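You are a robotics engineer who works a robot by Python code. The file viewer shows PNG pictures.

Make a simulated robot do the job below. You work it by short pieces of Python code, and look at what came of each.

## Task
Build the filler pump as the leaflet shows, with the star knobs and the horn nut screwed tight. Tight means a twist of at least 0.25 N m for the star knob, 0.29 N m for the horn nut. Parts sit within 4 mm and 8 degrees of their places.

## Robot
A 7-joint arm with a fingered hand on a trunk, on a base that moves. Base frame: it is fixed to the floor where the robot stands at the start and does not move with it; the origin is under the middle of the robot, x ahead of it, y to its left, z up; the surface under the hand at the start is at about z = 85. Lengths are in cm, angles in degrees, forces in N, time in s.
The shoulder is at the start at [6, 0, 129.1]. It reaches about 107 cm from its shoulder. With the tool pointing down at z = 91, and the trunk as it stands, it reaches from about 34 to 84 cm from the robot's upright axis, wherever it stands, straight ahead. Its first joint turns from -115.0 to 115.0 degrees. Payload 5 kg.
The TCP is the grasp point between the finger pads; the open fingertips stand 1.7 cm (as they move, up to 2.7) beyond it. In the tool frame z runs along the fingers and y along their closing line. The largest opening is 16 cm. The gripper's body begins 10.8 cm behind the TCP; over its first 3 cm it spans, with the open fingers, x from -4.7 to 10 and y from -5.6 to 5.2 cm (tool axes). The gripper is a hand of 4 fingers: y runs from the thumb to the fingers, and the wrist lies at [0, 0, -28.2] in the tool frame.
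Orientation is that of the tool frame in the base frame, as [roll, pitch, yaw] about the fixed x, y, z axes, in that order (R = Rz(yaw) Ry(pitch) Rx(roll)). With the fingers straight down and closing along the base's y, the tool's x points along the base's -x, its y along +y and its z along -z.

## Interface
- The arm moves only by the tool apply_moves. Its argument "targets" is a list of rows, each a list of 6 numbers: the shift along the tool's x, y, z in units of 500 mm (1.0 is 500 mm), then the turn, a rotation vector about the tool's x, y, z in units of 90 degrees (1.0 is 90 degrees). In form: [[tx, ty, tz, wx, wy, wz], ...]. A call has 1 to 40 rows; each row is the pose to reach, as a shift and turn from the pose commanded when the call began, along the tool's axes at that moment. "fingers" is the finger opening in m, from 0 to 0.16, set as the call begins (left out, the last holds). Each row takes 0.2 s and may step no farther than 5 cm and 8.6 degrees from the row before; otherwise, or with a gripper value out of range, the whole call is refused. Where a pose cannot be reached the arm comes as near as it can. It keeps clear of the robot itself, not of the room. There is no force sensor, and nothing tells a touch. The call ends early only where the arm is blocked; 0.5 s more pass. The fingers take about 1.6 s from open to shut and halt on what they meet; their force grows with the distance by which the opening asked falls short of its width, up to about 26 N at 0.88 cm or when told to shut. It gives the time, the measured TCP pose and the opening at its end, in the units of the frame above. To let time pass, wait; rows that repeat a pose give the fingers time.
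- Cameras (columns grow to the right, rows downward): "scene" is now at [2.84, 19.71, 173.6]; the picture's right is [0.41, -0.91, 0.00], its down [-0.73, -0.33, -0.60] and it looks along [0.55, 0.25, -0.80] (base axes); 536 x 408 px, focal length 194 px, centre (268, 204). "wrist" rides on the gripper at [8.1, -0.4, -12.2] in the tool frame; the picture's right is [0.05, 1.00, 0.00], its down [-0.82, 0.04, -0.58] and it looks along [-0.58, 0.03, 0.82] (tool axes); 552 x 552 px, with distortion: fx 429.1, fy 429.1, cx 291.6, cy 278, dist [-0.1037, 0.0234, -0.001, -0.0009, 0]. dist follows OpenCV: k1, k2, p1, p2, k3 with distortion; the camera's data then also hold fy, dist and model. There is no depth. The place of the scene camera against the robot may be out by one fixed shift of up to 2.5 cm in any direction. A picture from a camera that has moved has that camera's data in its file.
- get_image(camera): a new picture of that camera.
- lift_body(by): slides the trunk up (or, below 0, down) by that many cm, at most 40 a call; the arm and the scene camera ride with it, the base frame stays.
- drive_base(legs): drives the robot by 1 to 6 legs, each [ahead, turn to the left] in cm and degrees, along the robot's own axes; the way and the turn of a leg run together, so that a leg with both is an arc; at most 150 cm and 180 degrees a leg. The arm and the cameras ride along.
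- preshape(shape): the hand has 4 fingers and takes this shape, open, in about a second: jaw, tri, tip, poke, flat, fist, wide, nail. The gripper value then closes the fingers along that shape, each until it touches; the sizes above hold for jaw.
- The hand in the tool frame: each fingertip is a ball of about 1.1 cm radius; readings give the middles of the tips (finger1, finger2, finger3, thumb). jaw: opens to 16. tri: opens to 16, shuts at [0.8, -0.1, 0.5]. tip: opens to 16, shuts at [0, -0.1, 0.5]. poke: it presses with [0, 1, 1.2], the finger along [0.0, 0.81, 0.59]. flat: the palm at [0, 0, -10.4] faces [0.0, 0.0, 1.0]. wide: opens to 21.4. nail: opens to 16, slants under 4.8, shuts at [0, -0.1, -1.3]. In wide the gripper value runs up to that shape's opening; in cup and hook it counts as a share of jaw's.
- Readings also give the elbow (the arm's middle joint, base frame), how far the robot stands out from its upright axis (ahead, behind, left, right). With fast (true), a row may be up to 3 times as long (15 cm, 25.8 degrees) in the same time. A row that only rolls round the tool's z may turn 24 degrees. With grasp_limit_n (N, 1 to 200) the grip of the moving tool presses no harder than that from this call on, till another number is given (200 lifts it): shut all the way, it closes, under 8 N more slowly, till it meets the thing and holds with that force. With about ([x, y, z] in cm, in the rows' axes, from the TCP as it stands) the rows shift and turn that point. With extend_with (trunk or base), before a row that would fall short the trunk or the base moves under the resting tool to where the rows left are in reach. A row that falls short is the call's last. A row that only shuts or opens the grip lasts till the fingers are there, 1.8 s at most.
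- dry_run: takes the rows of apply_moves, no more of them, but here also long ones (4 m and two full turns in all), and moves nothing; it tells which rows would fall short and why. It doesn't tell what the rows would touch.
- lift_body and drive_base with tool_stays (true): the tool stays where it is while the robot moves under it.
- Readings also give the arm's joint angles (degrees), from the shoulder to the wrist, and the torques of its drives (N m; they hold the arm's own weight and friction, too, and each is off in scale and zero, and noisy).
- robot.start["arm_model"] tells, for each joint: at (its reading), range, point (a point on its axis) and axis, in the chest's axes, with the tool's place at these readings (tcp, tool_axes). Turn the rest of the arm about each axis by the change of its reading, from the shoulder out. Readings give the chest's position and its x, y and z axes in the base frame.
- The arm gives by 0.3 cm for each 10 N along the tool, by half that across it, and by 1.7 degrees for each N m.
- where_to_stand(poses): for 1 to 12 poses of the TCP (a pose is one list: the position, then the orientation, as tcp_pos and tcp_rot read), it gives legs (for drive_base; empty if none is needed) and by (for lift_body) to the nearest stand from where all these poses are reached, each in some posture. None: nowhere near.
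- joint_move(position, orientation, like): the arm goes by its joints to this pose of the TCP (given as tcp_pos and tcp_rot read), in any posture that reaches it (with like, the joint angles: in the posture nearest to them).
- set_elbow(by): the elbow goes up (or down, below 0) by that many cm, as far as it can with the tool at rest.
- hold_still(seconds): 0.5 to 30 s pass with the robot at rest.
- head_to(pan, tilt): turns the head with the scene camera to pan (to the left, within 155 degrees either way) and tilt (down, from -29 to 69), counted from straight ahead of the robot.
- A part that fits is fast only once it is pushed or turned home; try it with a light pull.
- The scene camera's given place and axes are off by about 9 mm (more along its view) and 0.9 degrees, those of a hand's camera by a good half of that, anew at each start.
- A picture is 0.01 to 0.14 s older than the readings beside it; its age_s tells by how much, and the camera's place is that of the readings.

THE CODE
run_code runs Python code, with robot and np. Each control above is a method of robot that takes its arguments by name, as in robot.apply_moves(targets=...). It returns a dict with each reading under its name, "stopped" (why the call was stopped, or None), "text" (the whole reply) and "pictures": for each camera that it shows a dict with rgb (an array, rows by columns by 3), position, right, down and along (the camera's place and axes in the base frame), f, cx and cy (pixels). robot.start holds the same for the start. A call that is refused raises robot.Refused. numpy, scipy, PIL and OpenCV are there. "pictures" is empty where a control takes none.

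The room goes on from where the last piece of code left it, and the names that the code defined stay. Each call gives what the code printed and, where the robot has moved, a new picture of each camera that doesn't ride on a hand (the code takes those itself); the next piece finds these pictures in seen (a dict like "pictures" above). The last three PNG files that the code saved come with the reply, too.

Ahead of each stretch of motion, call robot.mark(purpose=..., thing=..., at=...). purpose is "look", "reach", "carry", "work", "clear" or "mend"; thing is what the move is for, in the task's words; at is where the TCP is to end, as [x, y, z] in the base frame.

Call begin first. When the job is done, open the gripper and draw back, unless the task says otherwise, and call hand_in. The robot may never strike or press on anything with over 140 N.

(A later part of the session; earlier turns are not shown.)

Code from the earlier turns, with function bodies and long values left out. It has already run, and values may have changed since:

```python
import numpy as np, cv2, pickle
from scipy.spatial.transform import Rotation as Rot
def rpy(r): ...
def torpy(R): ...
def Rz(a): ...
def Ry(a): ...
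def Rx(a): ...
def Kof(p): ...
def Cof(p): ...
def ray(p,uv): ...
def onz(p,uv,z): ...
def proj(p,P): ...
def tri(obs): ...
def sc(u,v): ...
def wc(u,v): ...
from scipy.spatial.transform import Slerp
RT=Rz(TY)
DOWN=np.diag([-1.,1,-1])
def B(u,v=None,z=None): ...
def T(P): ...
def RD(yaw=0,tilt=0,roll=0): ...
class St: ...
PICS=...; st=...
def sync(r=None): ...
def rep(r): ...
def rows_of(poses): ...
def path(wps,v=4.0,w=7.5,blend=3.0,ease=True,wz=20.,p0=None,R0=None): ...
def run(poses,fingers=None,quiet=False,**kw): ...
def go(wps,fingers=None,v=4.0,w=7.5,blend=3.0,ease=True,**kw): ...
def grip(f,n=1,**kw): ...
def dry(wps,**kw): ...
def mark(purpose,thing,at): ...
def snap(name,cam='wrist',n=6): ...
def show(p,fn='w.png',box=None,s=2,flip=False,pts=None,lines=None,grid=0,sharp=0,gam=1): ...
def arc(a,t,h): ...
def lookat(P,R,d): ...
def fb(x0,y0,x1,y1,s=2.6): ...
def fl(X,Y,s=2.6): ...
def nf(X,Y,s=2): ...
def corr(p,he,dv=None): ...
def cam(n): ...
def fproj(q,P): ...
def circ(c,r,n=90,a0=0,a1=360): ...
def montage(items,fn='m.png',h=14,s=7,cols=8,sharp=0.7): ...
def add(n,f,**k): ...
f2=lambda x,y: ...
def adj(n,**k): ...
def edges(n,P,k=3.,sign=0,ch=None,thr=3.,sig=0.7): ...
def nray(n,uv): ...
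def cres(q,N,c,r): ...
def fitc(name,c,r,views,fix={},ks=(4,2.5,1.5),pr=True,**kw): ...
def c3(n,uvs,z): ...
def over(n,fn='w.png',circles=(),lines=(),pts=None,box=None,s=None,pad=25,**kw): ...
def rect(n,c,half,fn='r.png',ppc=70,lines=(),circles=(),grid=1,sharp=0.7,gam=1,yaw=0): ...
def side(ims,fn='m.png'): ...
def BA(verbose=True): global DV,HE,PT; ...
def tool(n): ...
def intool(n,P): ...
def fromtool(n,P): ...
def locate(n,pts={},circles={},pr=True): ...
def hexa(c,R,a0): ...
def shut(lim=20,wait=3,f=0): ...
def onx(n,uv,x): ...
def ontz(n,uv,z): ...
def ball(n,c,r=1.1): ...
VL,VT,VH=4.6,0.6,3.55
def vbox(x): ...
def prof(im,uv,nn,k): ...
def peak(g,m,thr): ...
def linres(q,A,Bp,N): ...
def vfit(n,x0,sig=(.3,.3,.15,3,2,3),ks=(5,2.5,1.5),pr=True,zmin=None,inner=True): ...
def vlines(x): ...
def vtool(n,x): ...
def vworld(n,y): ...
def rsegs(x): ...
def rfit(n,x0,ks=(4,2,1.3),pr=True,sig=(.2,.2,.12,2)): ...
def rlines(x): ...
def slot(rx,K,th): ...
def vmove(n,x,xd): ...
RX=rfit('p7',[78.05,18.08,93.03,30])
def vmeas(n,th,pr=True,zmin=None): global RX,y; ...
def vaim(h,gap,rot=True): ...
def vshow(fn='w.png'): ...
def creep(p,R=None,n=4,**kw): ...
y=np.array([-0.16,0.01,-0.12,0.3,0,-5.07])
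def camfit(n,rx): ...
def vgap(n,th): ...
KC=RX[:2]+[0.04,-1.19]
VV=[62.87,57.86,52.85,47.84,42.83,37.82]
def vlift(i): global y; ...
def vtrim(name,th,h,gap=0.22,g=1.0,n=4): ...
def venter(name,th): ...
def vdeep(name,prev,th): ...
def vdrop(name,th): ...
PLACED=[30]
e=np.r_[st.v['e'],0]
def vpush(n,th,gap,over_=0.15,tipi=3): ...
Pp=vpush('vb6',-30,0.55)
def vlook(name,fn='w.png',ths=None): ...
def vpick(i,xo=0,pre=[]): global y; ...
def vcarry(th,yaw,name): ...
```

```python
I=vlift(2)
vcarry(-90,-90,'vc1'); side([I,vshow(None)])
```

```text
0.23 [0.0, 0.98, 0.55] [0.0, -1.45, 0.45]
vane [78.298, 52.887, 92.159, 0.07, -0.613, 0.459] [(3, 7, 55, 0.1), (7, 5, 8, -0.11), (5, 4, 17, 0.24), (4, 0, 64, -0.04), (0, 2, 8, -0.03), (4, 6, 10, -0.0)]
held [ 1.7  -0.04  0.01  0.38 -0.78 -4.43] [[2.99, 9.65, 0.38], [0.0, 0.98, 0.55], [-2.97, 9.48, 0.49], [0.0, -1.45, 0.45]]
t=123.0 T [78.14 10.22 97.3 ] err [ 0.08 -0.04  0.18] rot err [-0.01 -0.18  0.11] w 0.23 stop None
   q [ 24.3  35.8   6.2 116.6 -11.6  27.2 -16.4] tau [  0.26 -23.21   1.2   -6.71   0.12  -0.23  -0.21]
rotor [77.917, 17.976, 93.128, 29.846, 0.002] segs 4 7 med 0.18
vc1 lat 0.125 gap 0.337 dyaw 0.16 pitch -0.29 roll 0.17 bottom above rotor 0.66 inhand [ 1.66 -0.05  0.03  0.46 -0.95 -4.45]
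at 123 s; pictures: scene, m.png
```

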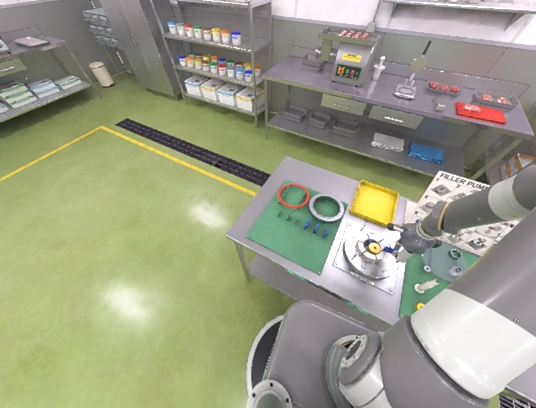

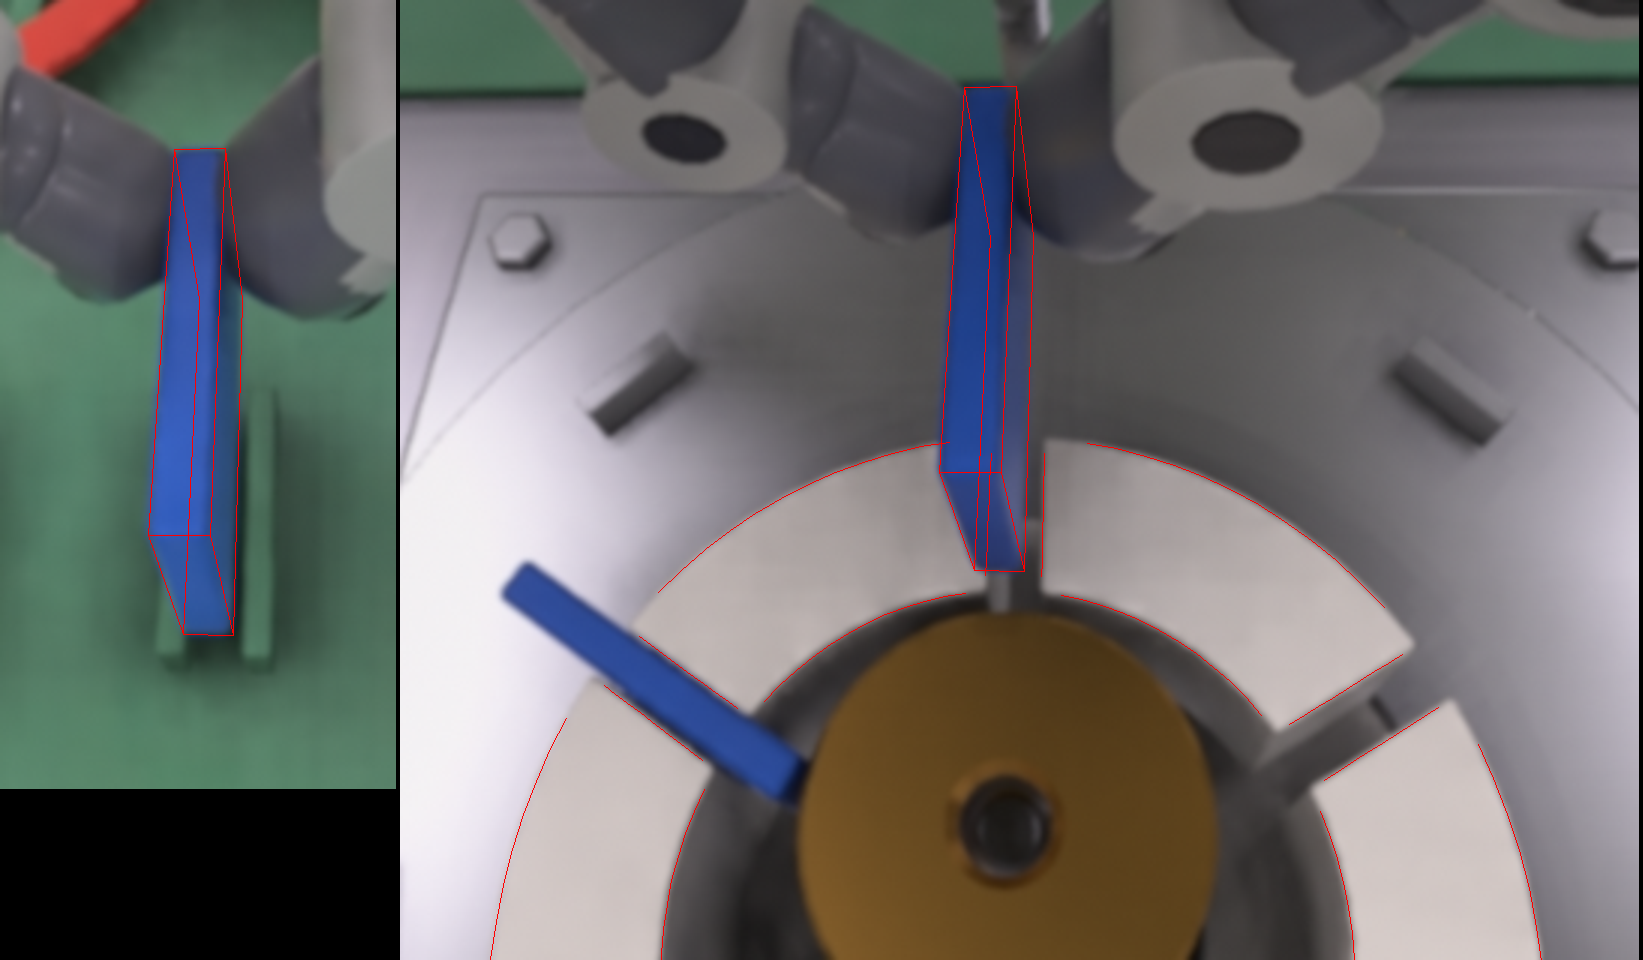

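```python
def valign(pre,th,gap=0.22):
    v=vtrim(pre+'a',th,0.14,gap,n=4)
    for k in range(3):
        if abs(v['lat'])<=0.04: break
        v=vtrim(pre+'bcd'[k],th,max(v['h']-0.04,0.06),gap=v['gap'] if .12<v['gap']<.35 else gap,n=4)
    return abs(v['lat'])<=0.045
if valign('vc2',-90): d,ch=venter('vc3',-90)
```

```text
t=124.1 T [78.05 10.36 96.8 ] err [ 0.13 -0.01  0.2 ] rot err [-0.01 -0.18  0.11] w 0.23 stop None
   q [ 24.1  36.3   6.1 117.  -11.4  26.2 -16. ] tau [  0.06 -22.92   0.14  -6.67  -0.09  -0.27   0.2 ]
rotor [77.843, 18.085, 93.041, 29.851, 0.002] segs 4 7 med 0.15
vc2a lat -0.060 gap 0.178 dyaw 0.08 pitch -0.66 roll 0.10 bottom above rotor 0.14 inhand [ 1.69 -0.05  0.02  0.42 -1.33 -4.45]
t=125.0 T [77.93 10.29 96.65] err [-0.06 -0.09  0.09] rot err [-0.11 -0.28  0.21] w 0.23 stop None
   q [ 24.2  36.4   6.1 116.8 -11.4  26.2 -16.1] tau [ -0.39 -22.83   0.47  -7.04  -0.12  -0.29   0.04]
rotor [77.923, 18.021, 93.064, 29.789, 0.002] segs 4 7 med 0.18
vc2b lat -0.036 gap 0.270 dyaw 0.18 pitch -0.51 roll 0.10 bottom above rotor 0.08 inhand [ 1.69 -0.05  0.02  0.49 -1.21 -4.5 ]
t=126.1 T [78.12 10.32 96.16] err [ 0.14 -0.05  0.03] rot err [-0.01 -0.28  0.21] w 0.23 stop None
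   q [ 24.1  37.1   6.  116.6 -11.3  25.7 -15.9] tau [  0.12 -22.61  -0.43  -6.68   0.18  -0.32  -0.08]
entered depth -0.42 refit change [-0.04  0.    0.06 -0.04 -0.19 -0.09]
at 126 s; pictures: scene
```

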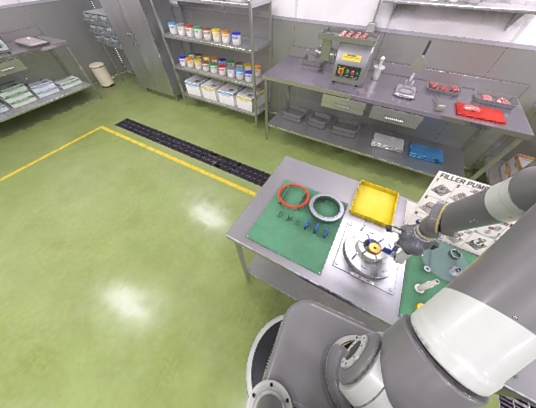

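```python
def vfull(name,prev,th,depth=3.5):
    rx=rfit(prev,RX,pr=False); k=np.r_[KC-RX[:2]+rx[:2],rx[2],2.4]
    x=vworld(prev,y); c,tha,e,nn=slot(rx,k,th); bot=vbox(x)[1::2].mean(0); gap=(bot[:2]-c)@e; e=np.r_[e,0]
    dz=depth+bot[2]-rx[2]; p=st.p.copy(); g=gap+0.04; print('gap',gap,'dz',dz)
    run([(p+B(-g*a*e)+[0,0,-dz*b],st.R) for a,b in ((0,.12),(0,.35),(0,.6),(.1,.8),(.4,.93),(.8,1),(1,1))])
    snap(name); return vgap(name,th)
vfull('vc4','vc3',-90); print(st.last['fingertips'])
vlook('vc4',ths=PLACED+[-90])
```

```text
gap 0.1948651127011591 dz 3.075848430429886
t=127.8 T [78.07 10.57 93.21] err [ 0.08 -0.04  0.15] rot err [-0.01 -0.38  0.21] w 0.24 stop None
   q [ 23.2  41.    5.3 116.  -10.7  21.8 -14.3] tau [ -1.12 -24.09   0.91  -6.58   0.28  -0.18   0.11]
rotor [78.004, 18.098, 93.029, 29.764, 0.0] segs 6 7 med 0.17
cam [77.99 16.93 93.    2.4 ] rel [-0.02 -1.17] gap 0.048 lat 0.060 depth -3.50
[[2.99, 9.65, 0.38], [0.0, 0.98, 0.55], [-2.97, 9.48, 0.49], [0.0, -1.45, 0.45]]
rotor [78.004, 18.098, 93.029, 29.764, 0.0] segs 6 7 med 0.17
at 128 s; pictures: scene, w.png
```

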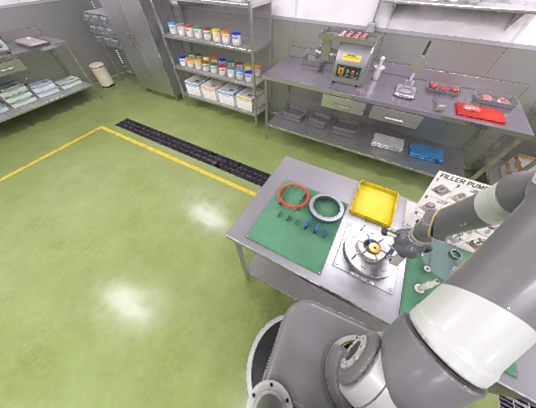

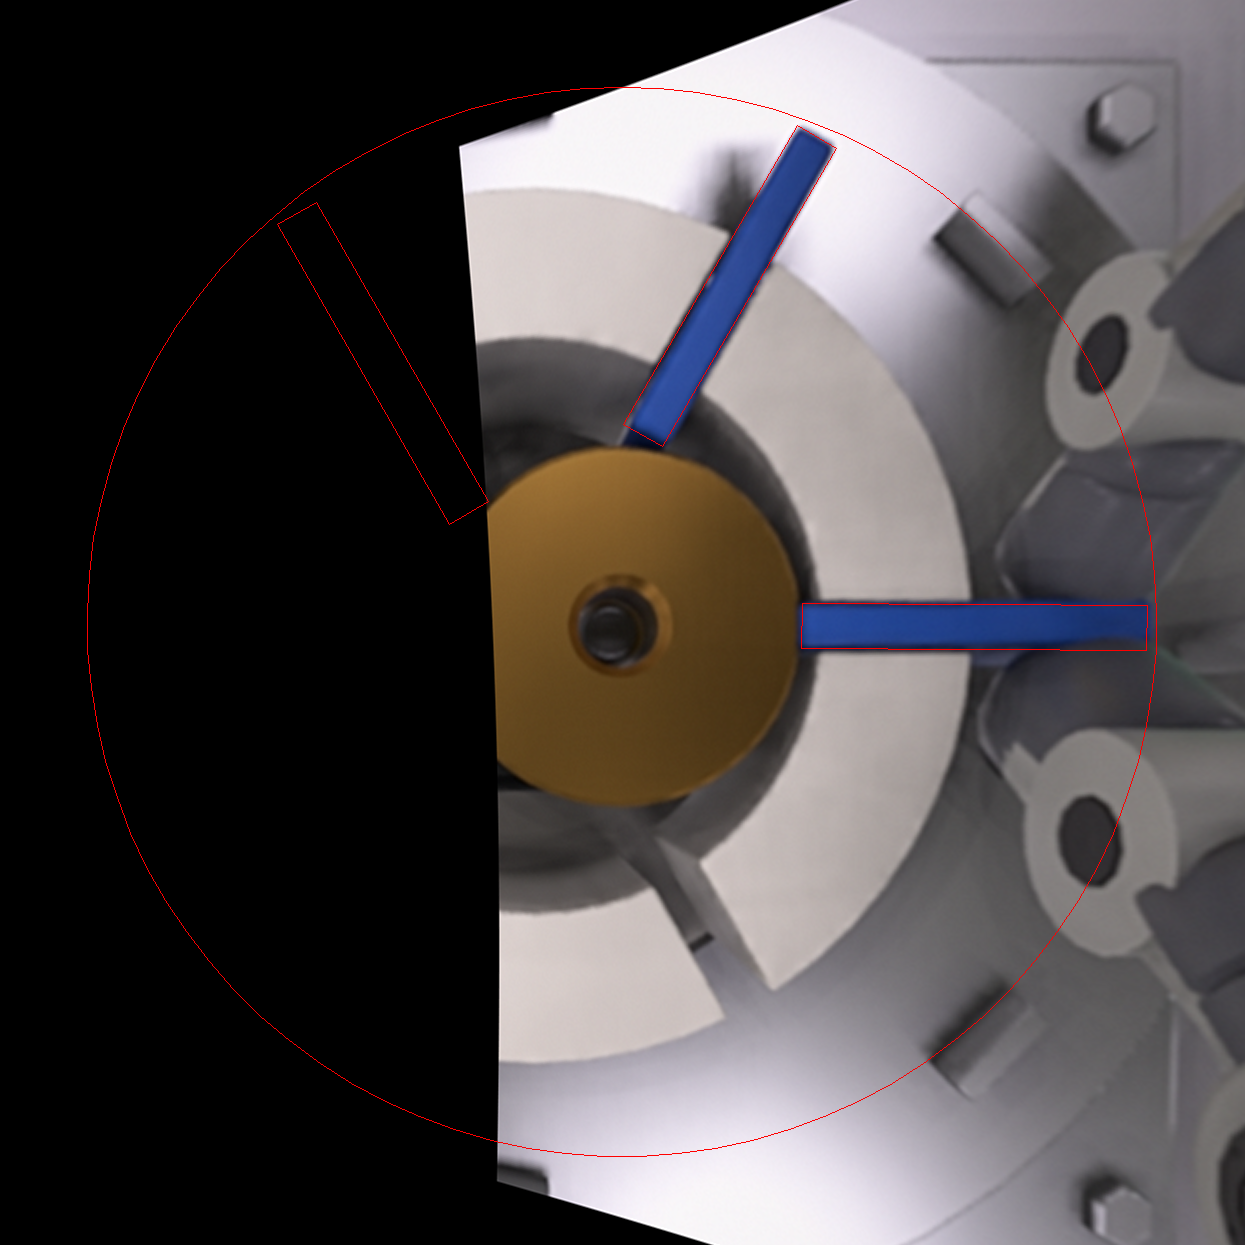

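```python
mark('clear','vane',st.p+[0,0,6])
r=grip(2.4,grasp_limit_n=200,quiet=True); PLACED.append(-90)
I=vlook('vc5',None)
vpick(3,-1.7)
side([I.resize((800,800)),over('vg3',None,lines=vlines(vworld('vg3',y)),pad=70,s=2.7)])
```

```text
rotor [77.999, 18.085, 92.988, 29.821, 0.0] segs 6 7 med 0.19
t=133.4 T [76.59 47.58 92.84] err [-0.04 -0.26  0.14] rot err [0.1  0.1  0.25] w 2.33 stop None
   q [ -1.8  48.9  24.9 105.6 -37.6  34.  -49.5] tau [  1.44 -25.29   4.83  -6.38   0.17  -0.18   0.09]
vane [78.368, 47.842, 89.131, 0.034, -0.403, 0.277] [(3, 7, 39, 0.09), (7, 5, 6, -0.03), (5, 4, 16, 0.18), (4, 0, 45, 0.04), (0, 2, 6, -0.05), (2, 3, 20, 0.12), (4, 6, 7, 0.02)]
t=134.6 T [76.57 47.71 89.14] err [-0.01 -0.28  0.12] rot err [ 0.3  -0.    0.05] w 2.33 stop None
   q [ -3.8  53.   22.5 104.3 -38.4  30.2 -47.1] tau [  0.04 -26.75   3.8   -6.26   0.07  -0.1    0.01]
before shut [-1.74 -0.02  0.11  0.16 -0.5  -4.91]
at 135 s; pictures: scene, m.png
```

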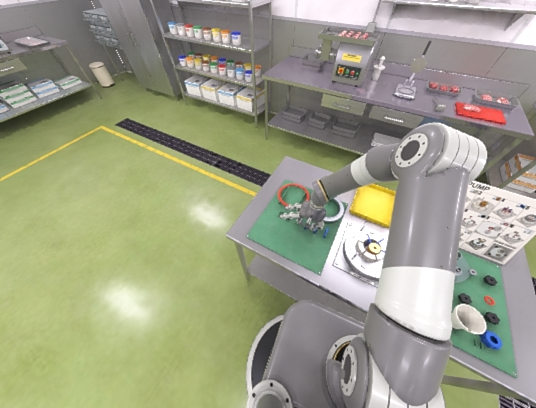

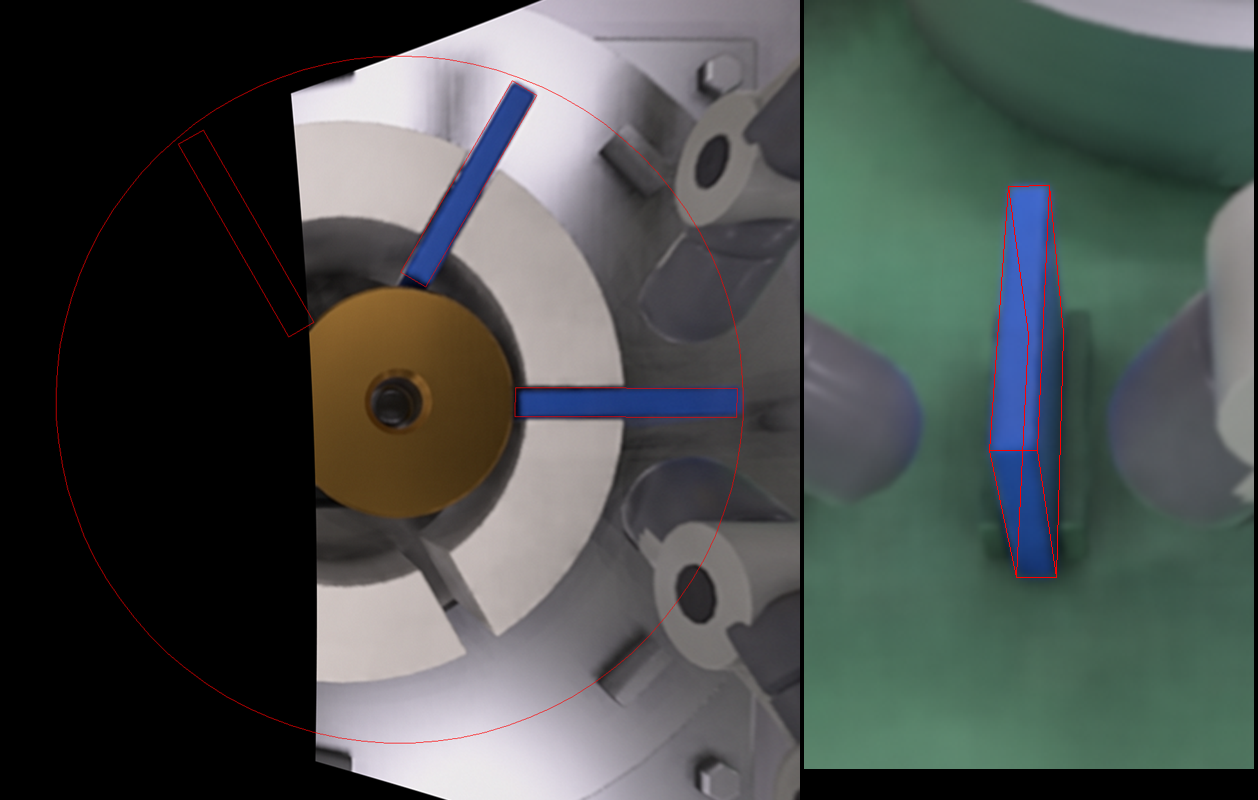

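```python
I=vlift(3)
vcarry(-150,30,'vd1'); side([I,vshow(None)])
```

```text
0.24 [0.02, 1.04, 0.62] [-0.05, -1.48, 0.31]
vane [78.367, 47.773, 92.017, 0.142, 0.026, 0.628] [(3, 7, 12, 0.51), (7, 5, 7, -0.06), (5, 4, 24, 0.16), (4, 0, 48, 0.02), (0, 2, 7, -0.05), (2, 3, 27, -0.17), (4, 6, 9, 0.03)]
held [-1.73 -0.11 -0.08  0.22  0.03 -4.55] [[3.01, 10.02, 0.28], [0.02, 1.04, 0.62], [-3.02, 9.64, 0.36], [0.01, -1.4, 0.36]]
t=140.8 T [71.75 14.61 97.14] err [-0.1  -0.06  0.09] rot err [-0.18  0.02 -0.19] w 0.26 stop None
   q [  45.8   38.5   33.8  122.7  -43.4   36.7 -110.8] tau [ -0.2  -20.02   4.33  -5.86   0.12  -0.19  -0.07]
rotor [78.011, 18.154, 92.973, 29.749, 0.017] segs 5 6 med 0.06
vd1 lat 0.109 gap 0.225 dyaw -0.24 pitch 0.55 roll -0.57 bottom above rotor 0.51 inhand [-1.81 -0.11 -0.02  0.2   0.47 -4.94]
at 141 s; pictures: scene, m.png
```

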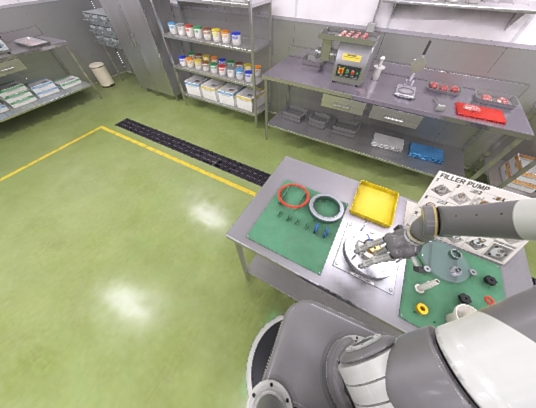

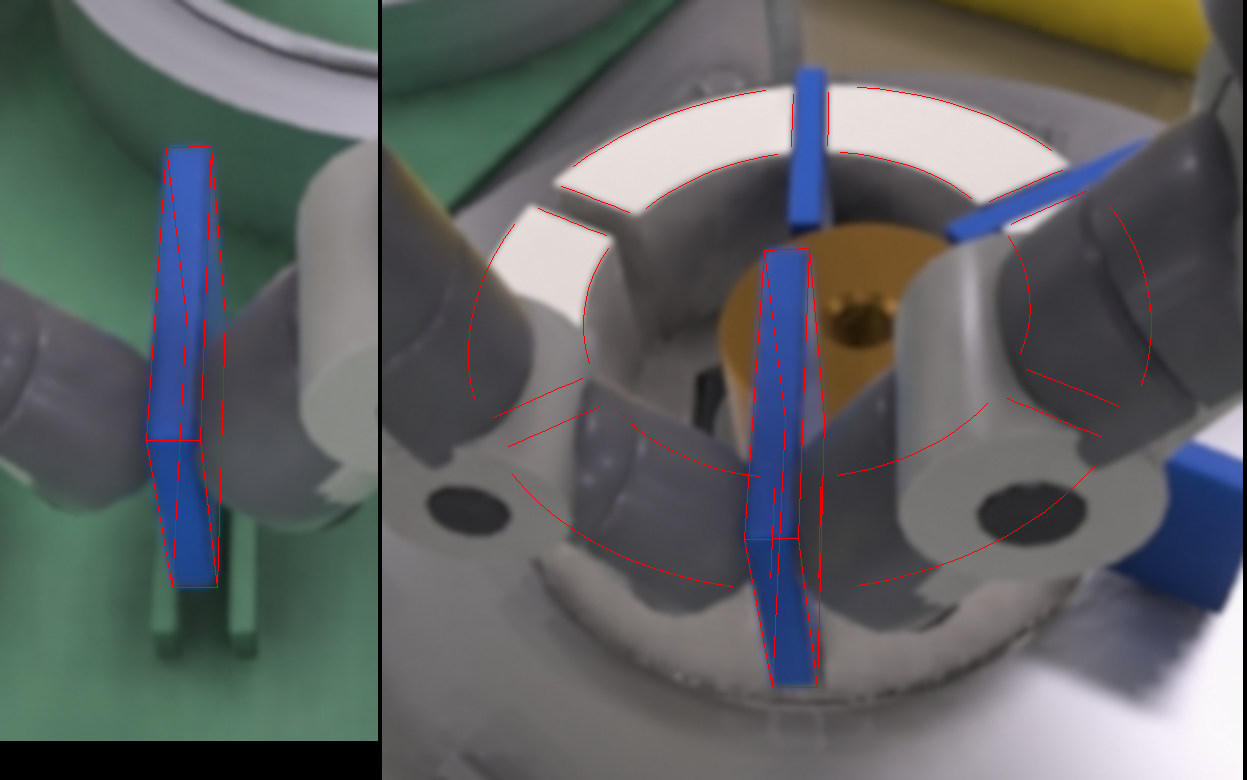

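```python
if valign('vd2',-150): d,ch=venter('vd3',-150); over('vd3','w.png',lines=vlines(vworld('vd3',y))+rlines(rfit('vd3',RX)),pad=40,s=3)
```

```text
t=141.7 T [71.86 14.65 96.77] err [ 0.07 -0.12  0.09] rot err [-0.1   0.07 -0.09] w 0.26 stop None
   q [  45.5   38.8   33.5  122.7  -43.6   36.2 -110.4] tau [  1.14 -20.88   3.82  -6.74   0.25   0.01  -0.01]
rotor [78.072, 18.067, 92.976, 29.801, 0.015] segs 6 6 med 0.06
vd2a lat 0.038 gap 0.266 dyaw -0.09 pitch 0.55 roll -0.52 bottom above rotor 0.19 inhand [-1.8  -0.11 -0.05  0.25  0.52 -4.98]
t=142.7 T [71.92 14.62 96.32] err [ 0.12 -0.14  0.18] rot err [ 0.13  0.08 -0.09] w 0.26 stop None
   q [  45.3   39.6   33.1  122.4  -43.8   35.8 -110.2] tau [  1.35 -19.53   4.46  -4.35   0.05   0.    -0.13]
entered depth -0.33 refit change [-0.01 -0.    0.01 -0.   -0.15  0.11]
rotor [78.1, 17.948, 93.023, 29.774, 0.016] segs 6 7 med 0.08
at 143 s; pictures: scene, w.png
```

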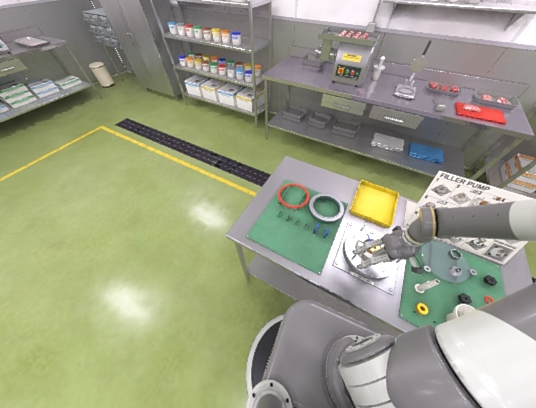

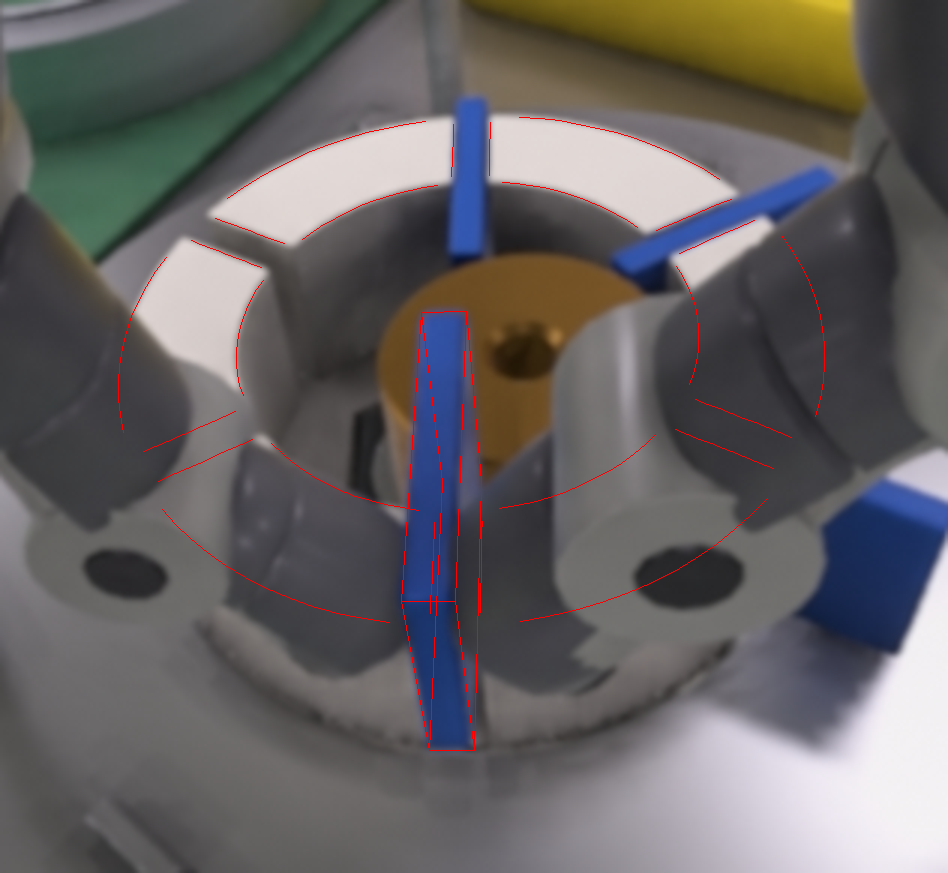

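```python
vfull('vd4','vd3',-150); print(st.last['fingertips'])
vlook('vd4',ths=PLACED+[-150])
```

```text
gap 0.13892533418827283 dz 3.174536608963024
t=144.3 T [71.96 14.79 93.3 ] err [ 0.01 -0.07  0.33] rot err [0.71 0.07 0.11] w 0.3 stop None
   q [  43.2   43.5   30.4  121.5  -45.5   32.4 -107.7] tau [  1.4  -18.84   2.61  -4.59  -0.45  -0.13  -0.02]
rotor [78.243, 18.106, 93.196, 29.495, 0.015] segs 9 10 med 0.09
cam [78.2  16.94 93.17  2.41] rel [-0.04 -1.17] gap -0.069 lat -0.130 depth -3.35
[[2.92, 9.47, 0.47], [-0.05, 0.85, 0.6], [-2.97, 10.57, -0.17], [-0.01, -1.52, 0.32]]
rotor [78.243, 18.106, 93.196, 29.495, 0.015] segs 9 10 med 0.09
at 144 s; pictures: scene, w.png
```

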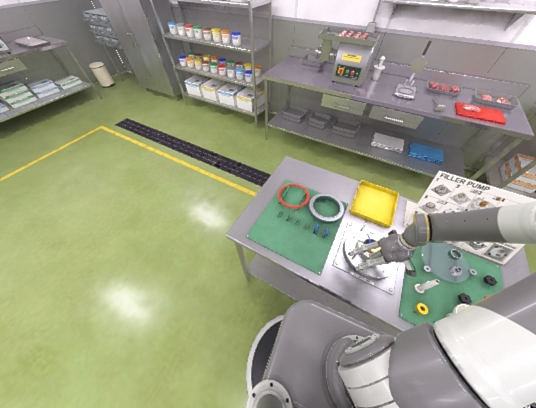

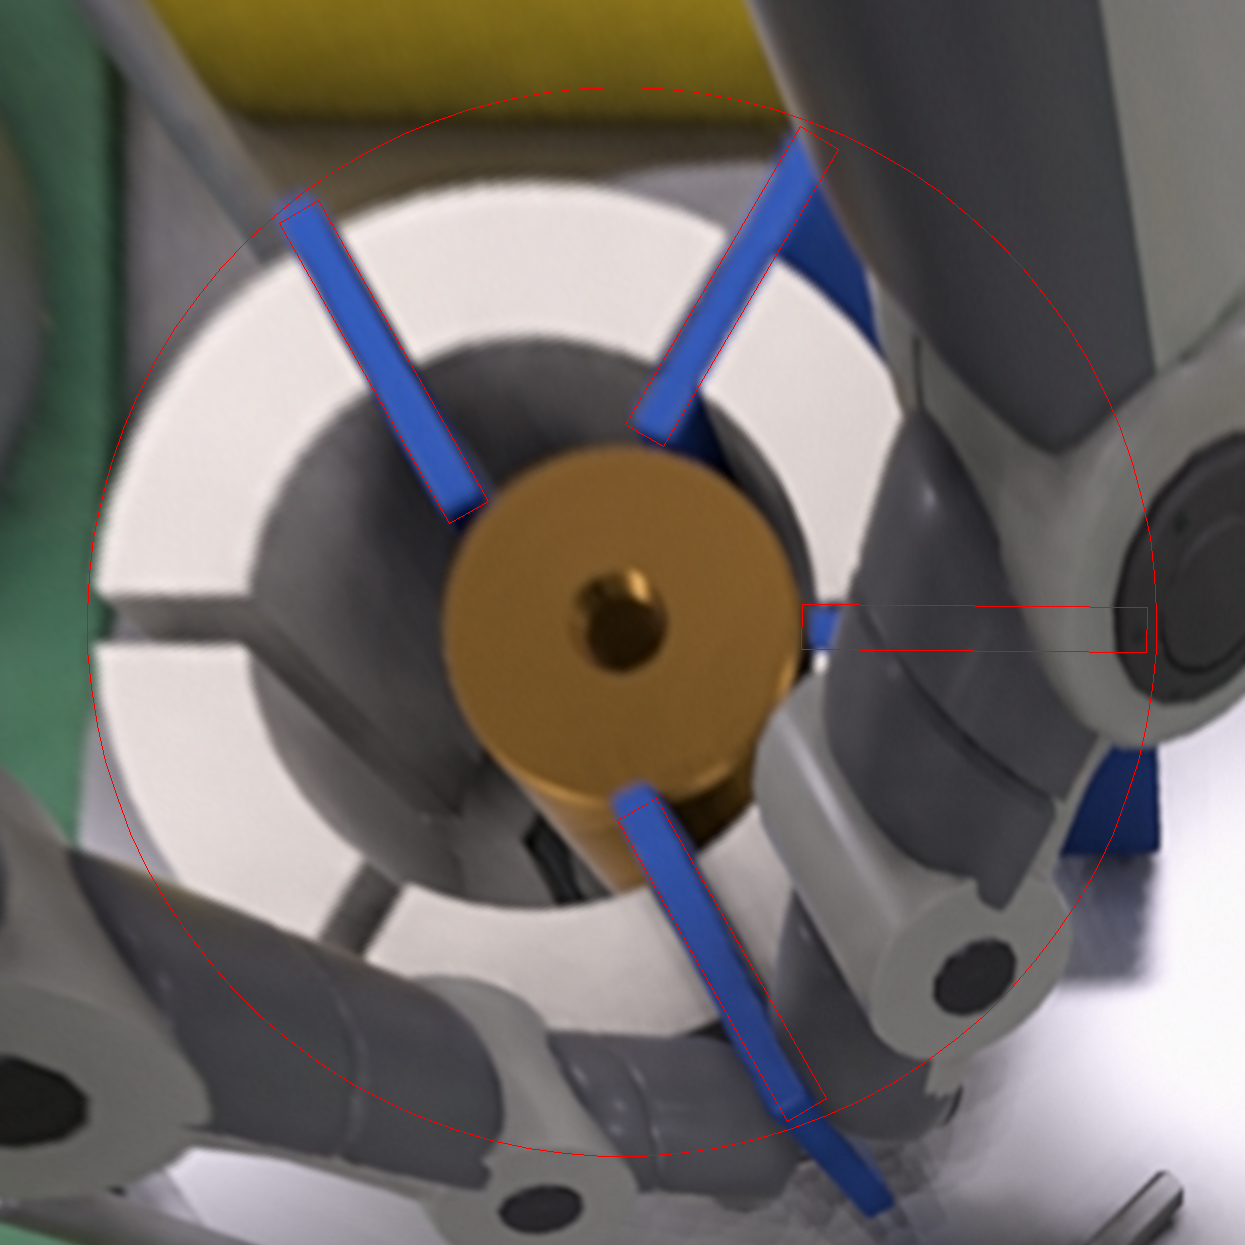

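```python
mark('clear','vane',st.p+[0,0,6])
r=grip(2.4,grasp_limit_n=200); PLACED.append(-150); print(r['fingertips'])
vlook('vd5')
```

```text
t=145.7 T [71.99 14.67 93.09] err [ 0.04 -0.19  0.12] rot err [ 0.04  0.04 -0.29] w 2.42 stop None
   q [  42.    43.3   29.4  121.6  -46.1   31.9 -106.2] tau [ -1.01 -22.13   3.87  -5.66   0.03  -0.05  -0.07]
[[3.0, 12.28, -1.31], [-0.03, 2.19, 0.53], [-3.03, 12.45, -1.53], [-0.03, -2.49, 0.38]]
rotor [78.12, 18.191, 92.983, 29.597, 0.01] segs 12 11 med 0.14
at 146 s; pictures: scene, w.png
```

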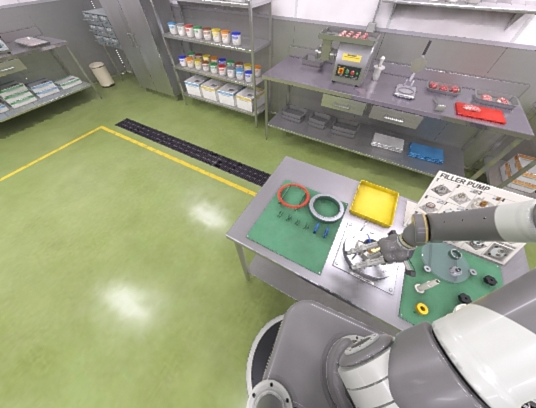

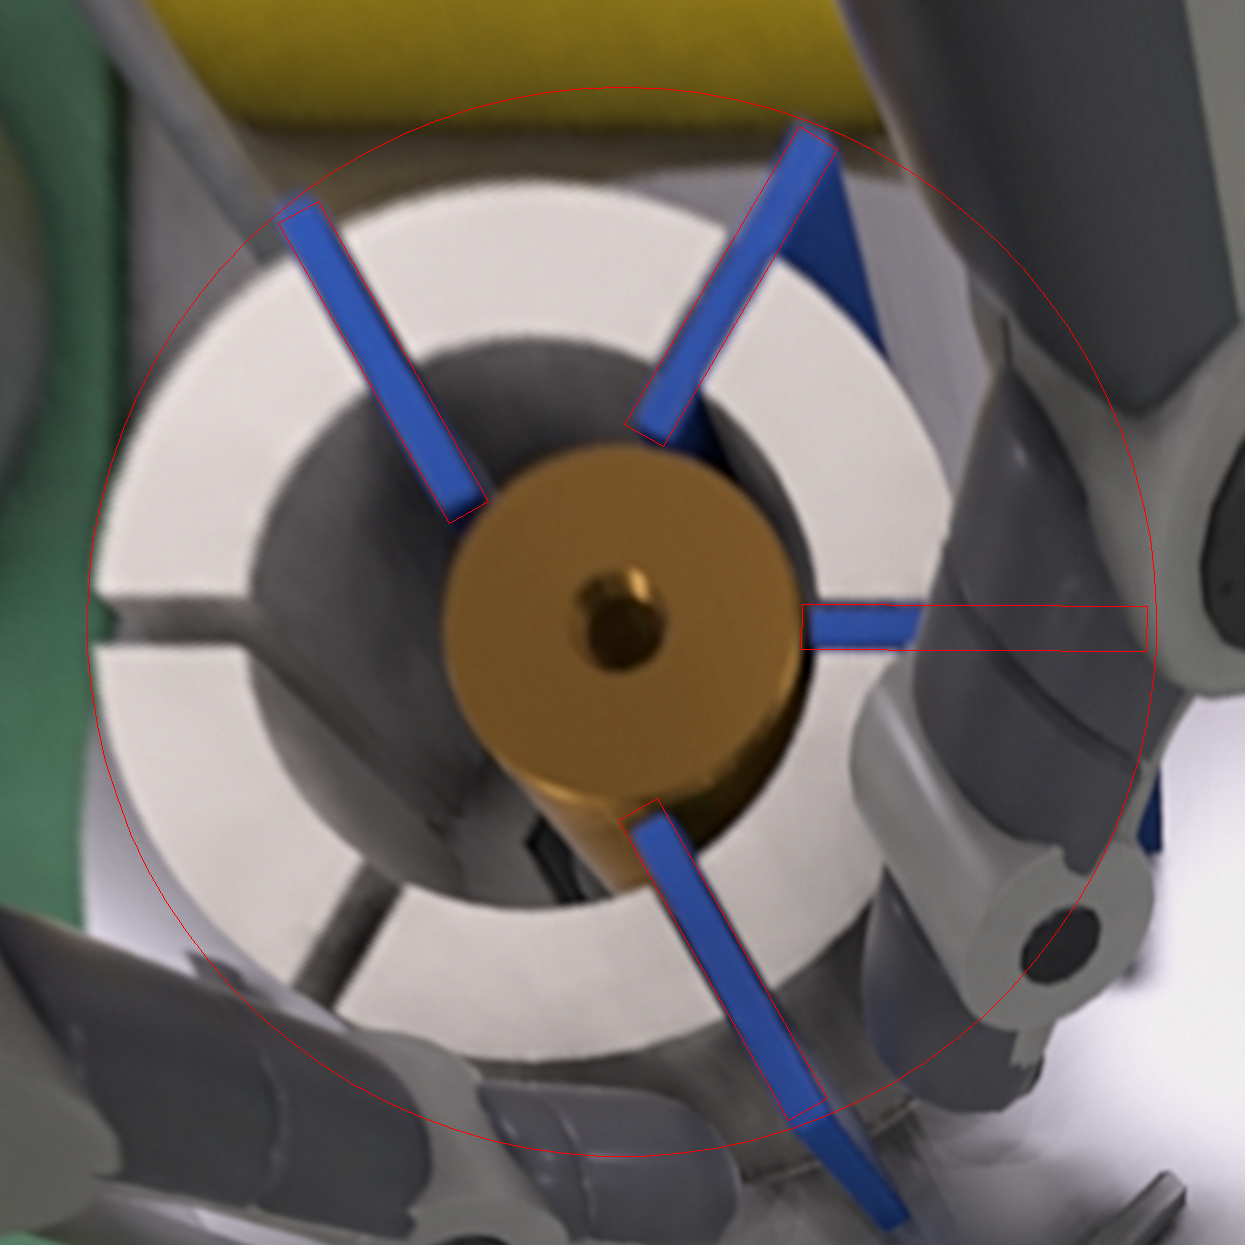

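```python
def pusher(th,tipi):
    c,tha,e,nn=slot(RX,KC,th); e3=np.r_[e,0]
    tip=np.array(st.last['fingertips'][tipi]); rad=1.1 if tipi==3 else 0.97; R=st.R.copy()
    end=np.r_[c+e*(VL/2+rad),RX[2]-0.55]
    return lambda d,z=0,l=0: B(end+d*e3+[0,0,z]+l*np.r_[nn,0])-R@tip
P=pusher(-150,3); e=B(np.r_[slot(RX,KC,-150)[2],0])
mark('work','vane',P(-.15))
a=st.p+e*((P(.8)-st.p)@e)
run(path([(a,st.R),(P(.8),st.R)],v=1.4,blend=.5,ease=False)+[(P(d),st.R) for d in (.45,.15,-.05,-.15)])
I=vlook('vd6',None); print(st.last['fingertips']); I.save('w.png')
```

```text
t=147.6 T [69.49 15.9  93.15] err [-0.05 -0.13  0.1 ] rot err [-0.05 -0.01 -0.29] w 2.43 stop None
   q [  40.9   41.2   28.5  126.2  -46.2   28.4 -102.6] tau [ -0.56 -20.08   4.43  -5.15   0.15  -0.22  -0.04]
rotor [78.147, 18.028, 93.058, 29.479, 0.014] segs 12 10 med 0.12
[[3.07, 12.39, -1.44], [-0.03, 2.19, 0.53], [-3.03, 12.45, -1.53], [-0.03, -2.49, 0.38]]
at 148 s; pictures: scene, w.png
```

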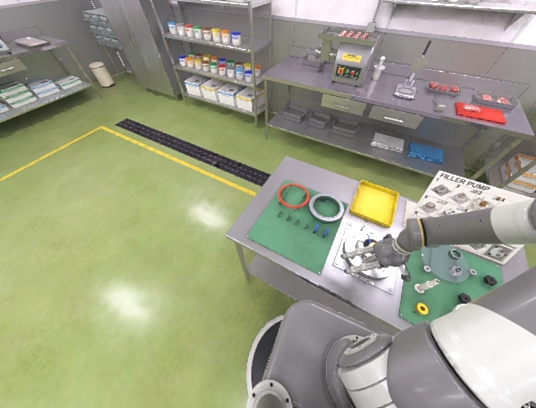

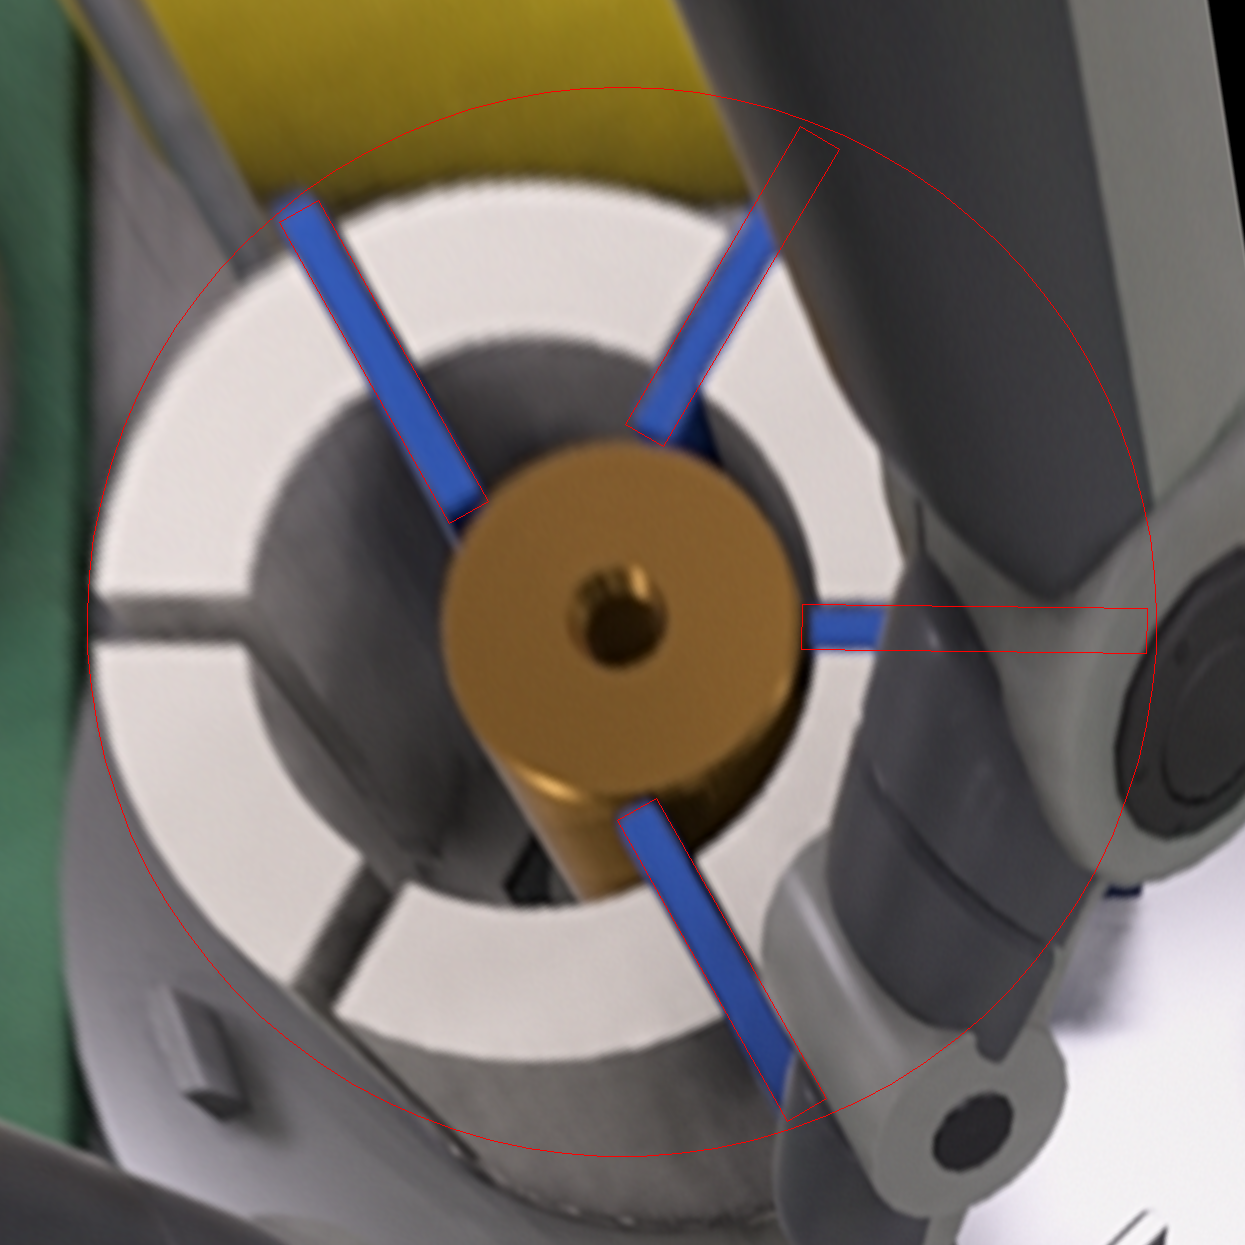

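```python
P2=pusher(30,1)
mark('work','vane',P2(0))
run(path([(P(.4,1),st.R),(P(.4,4.5),st.R),(P2(.55,4.5),st.R),(P2(.55,0),st.R)],v=3,blend=1.2,ease=True)+[(P2(d),st.R) for d in (.3,.1,-.03)])
I=vlook('vd7',None); print(st.last['fingertips']); I.save('w.png')
```

```text
t=150.9 T [85.49 19.64 92.73] err [ 0.05 -0.08 -0.1 ] rot err [-0.05 -0.01 -0.29] w 2.33 stop None
   q [  31.6   54.3   30.8   96.9  -45.8   47.5 -111.4] tau [  0.7  -26.8    5.37  -6.18   0.14   0.07  -0.03]
rotor [78.043, 18.073, 93.114, 29.551, 0.003] segs 6 7 med 0.13
[[3.01, 12.36, -1.59], [-0.03, 2.19, 0.53], [-3.03, 12.45, -1.53], [-0.03, -2.49, 0.38]]
at 151 s; pictures: scene, w.png
```

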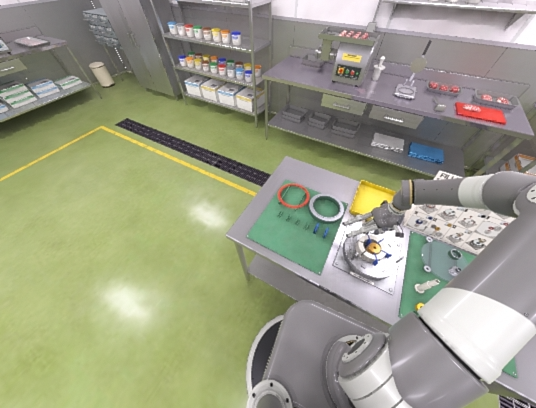

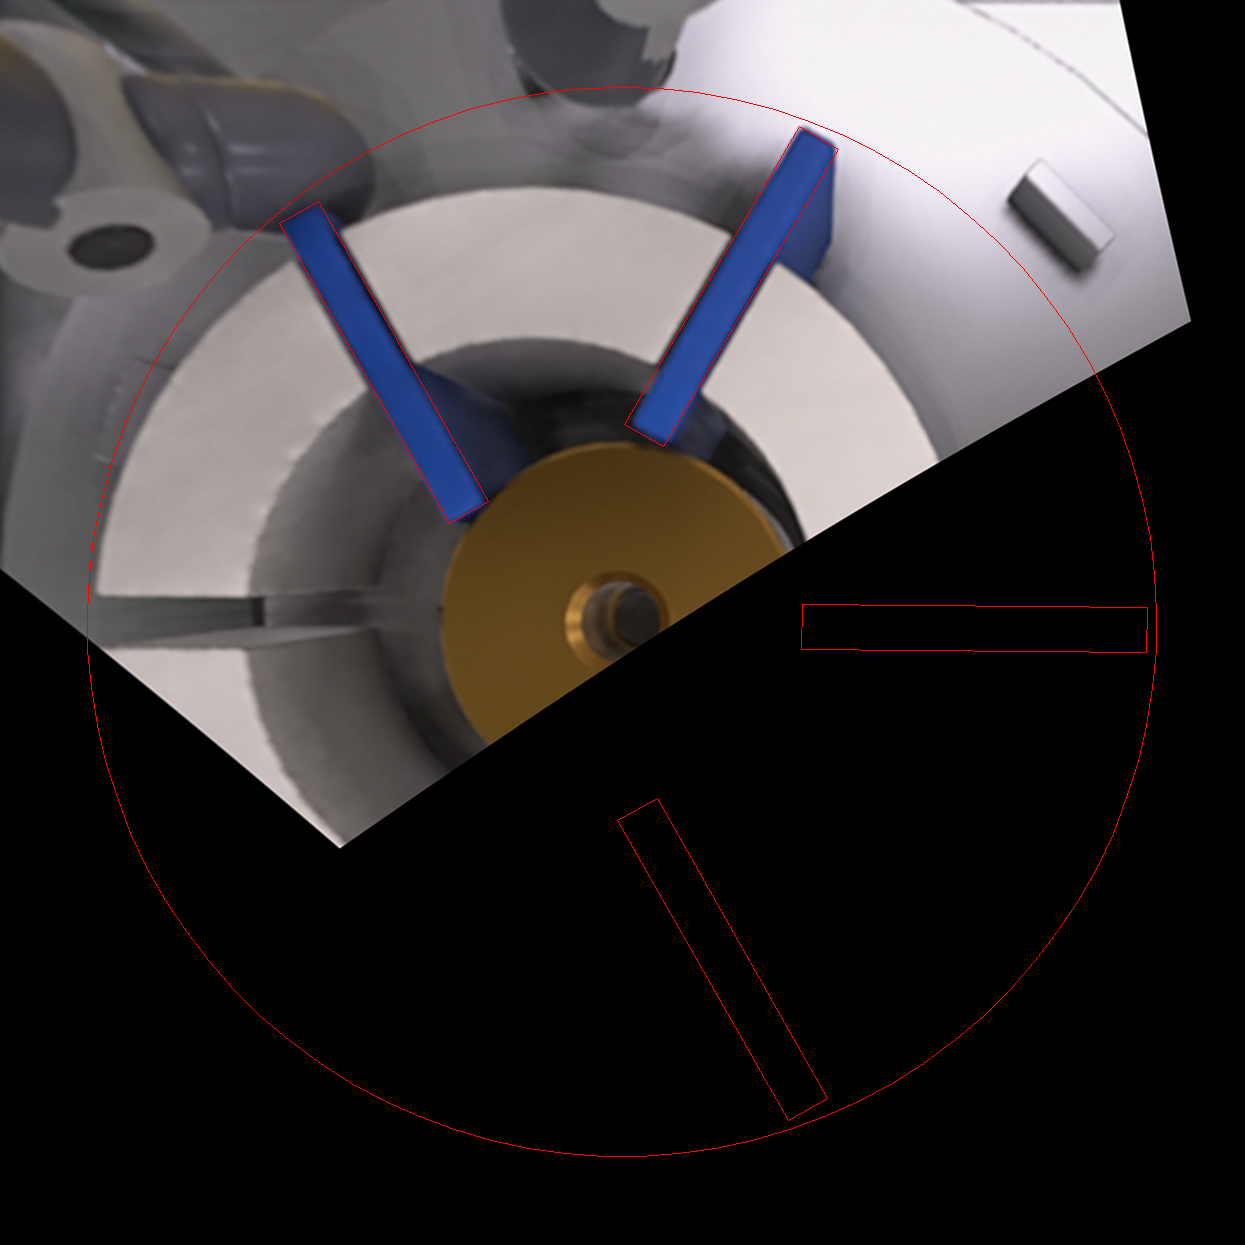

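```python
RX[3]=29.6
mark('clear','vane',st.p+[0,0,6])
vpick(4,0,pre=[(P2(0.3,0.8),st.R)])
if abs(y[0])<.3 and abs(y[1])<.3 and -.25<y[2]<.2:
    I=vlift(4)
    if abs(y[5]+5)<3 and abs(y[2])<.3:
        vcarry(150,-30,'ve1'); side([I,vshow(None)])
```

```text
t=153.6 T [78.48 42.55 92.62] err [ 0.15 -0.28 -0.08] rot err [-0.2  -0.1   0.25] w 2.33 stop None
   q [  4.4  48.9  25.5 106.3 -38.8  34.2 -54.4] tau [  1.15 -25.49   4.58  -5.64   0.09  -0.1   -0.02]
vane [78.26, 42.853, 89.072, 0.206, -0.463, 0.152] [(3, 7, 42, 0.06), (7, 5, 6, -0.03), (5, 4, 14, 0.18), (4, 0, 50, -0.02), (0, 2, 6, -0.06), (2, 3, 19, 0.09), (4, 6, 7, 0.1)]
t=154.8 T [78.19 42.87 89.32] err [ 0.07 -0.14  0.13] rot err [-0.2  -0.2   0.25] w 2.33 stop None
   q [  2.3  52.5  23.2 105.5 -39.6  30.5 -51.8] tau [  0.09 -25.17   3.87  -5.91   0.01  -0.13  -0.01]
before shut [-0.08 -0.04  0.17 -0.08 -0.16 -4.49]
0.28 [0.02, 1.01, 0.57] [0.04, -1.39, 0.43]
vane [78.19, 42.876, 92.171, 0.301, -0.047, -1.303] [(2, 3, 13, 0.13), (3, 7, 31, 0.04), (7, 5, 7, -0.05), (5, 4, 22, 0.12), (4, 0, 49, 0.14), (0, 2, 7, -0.07), (4, 6, 9, 0.02)]
held [-0.11 -0.04  0.06  0.2   0.11 -6.17] [[2.94, 9.52, 0.38], [0.02, 1.01, 0.57], [-3.01, 9.94, 0.26], [0.04, -1.39, 0.43]]
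t=160.7 T [74.51 20.14 97.28] err [ 0.13 -0.13  0.09] rot err [-0.18  0.22 -0.19] w 0.28 stop None
   q [ 29.8  34.6  22.5 123.9 -25.9  25.8 -54. ] tau [ -0.45 -20.74   2.57  -6.36  -0.03  -0.15  -0.02]
rotor [78.195, 17.984, 93.099, 29.404, 0.007] segs 5 9 med 0.12
ve1 lat 0.054 gap -0.021 dyaw 0.46 pitch 0.34 roll -0.29 bottom above rotor 0.46 inhand [-0.2  -0.03  0.16  0.6   0.5  -6.11]
at 161 s; pictures: scene, m.png
```

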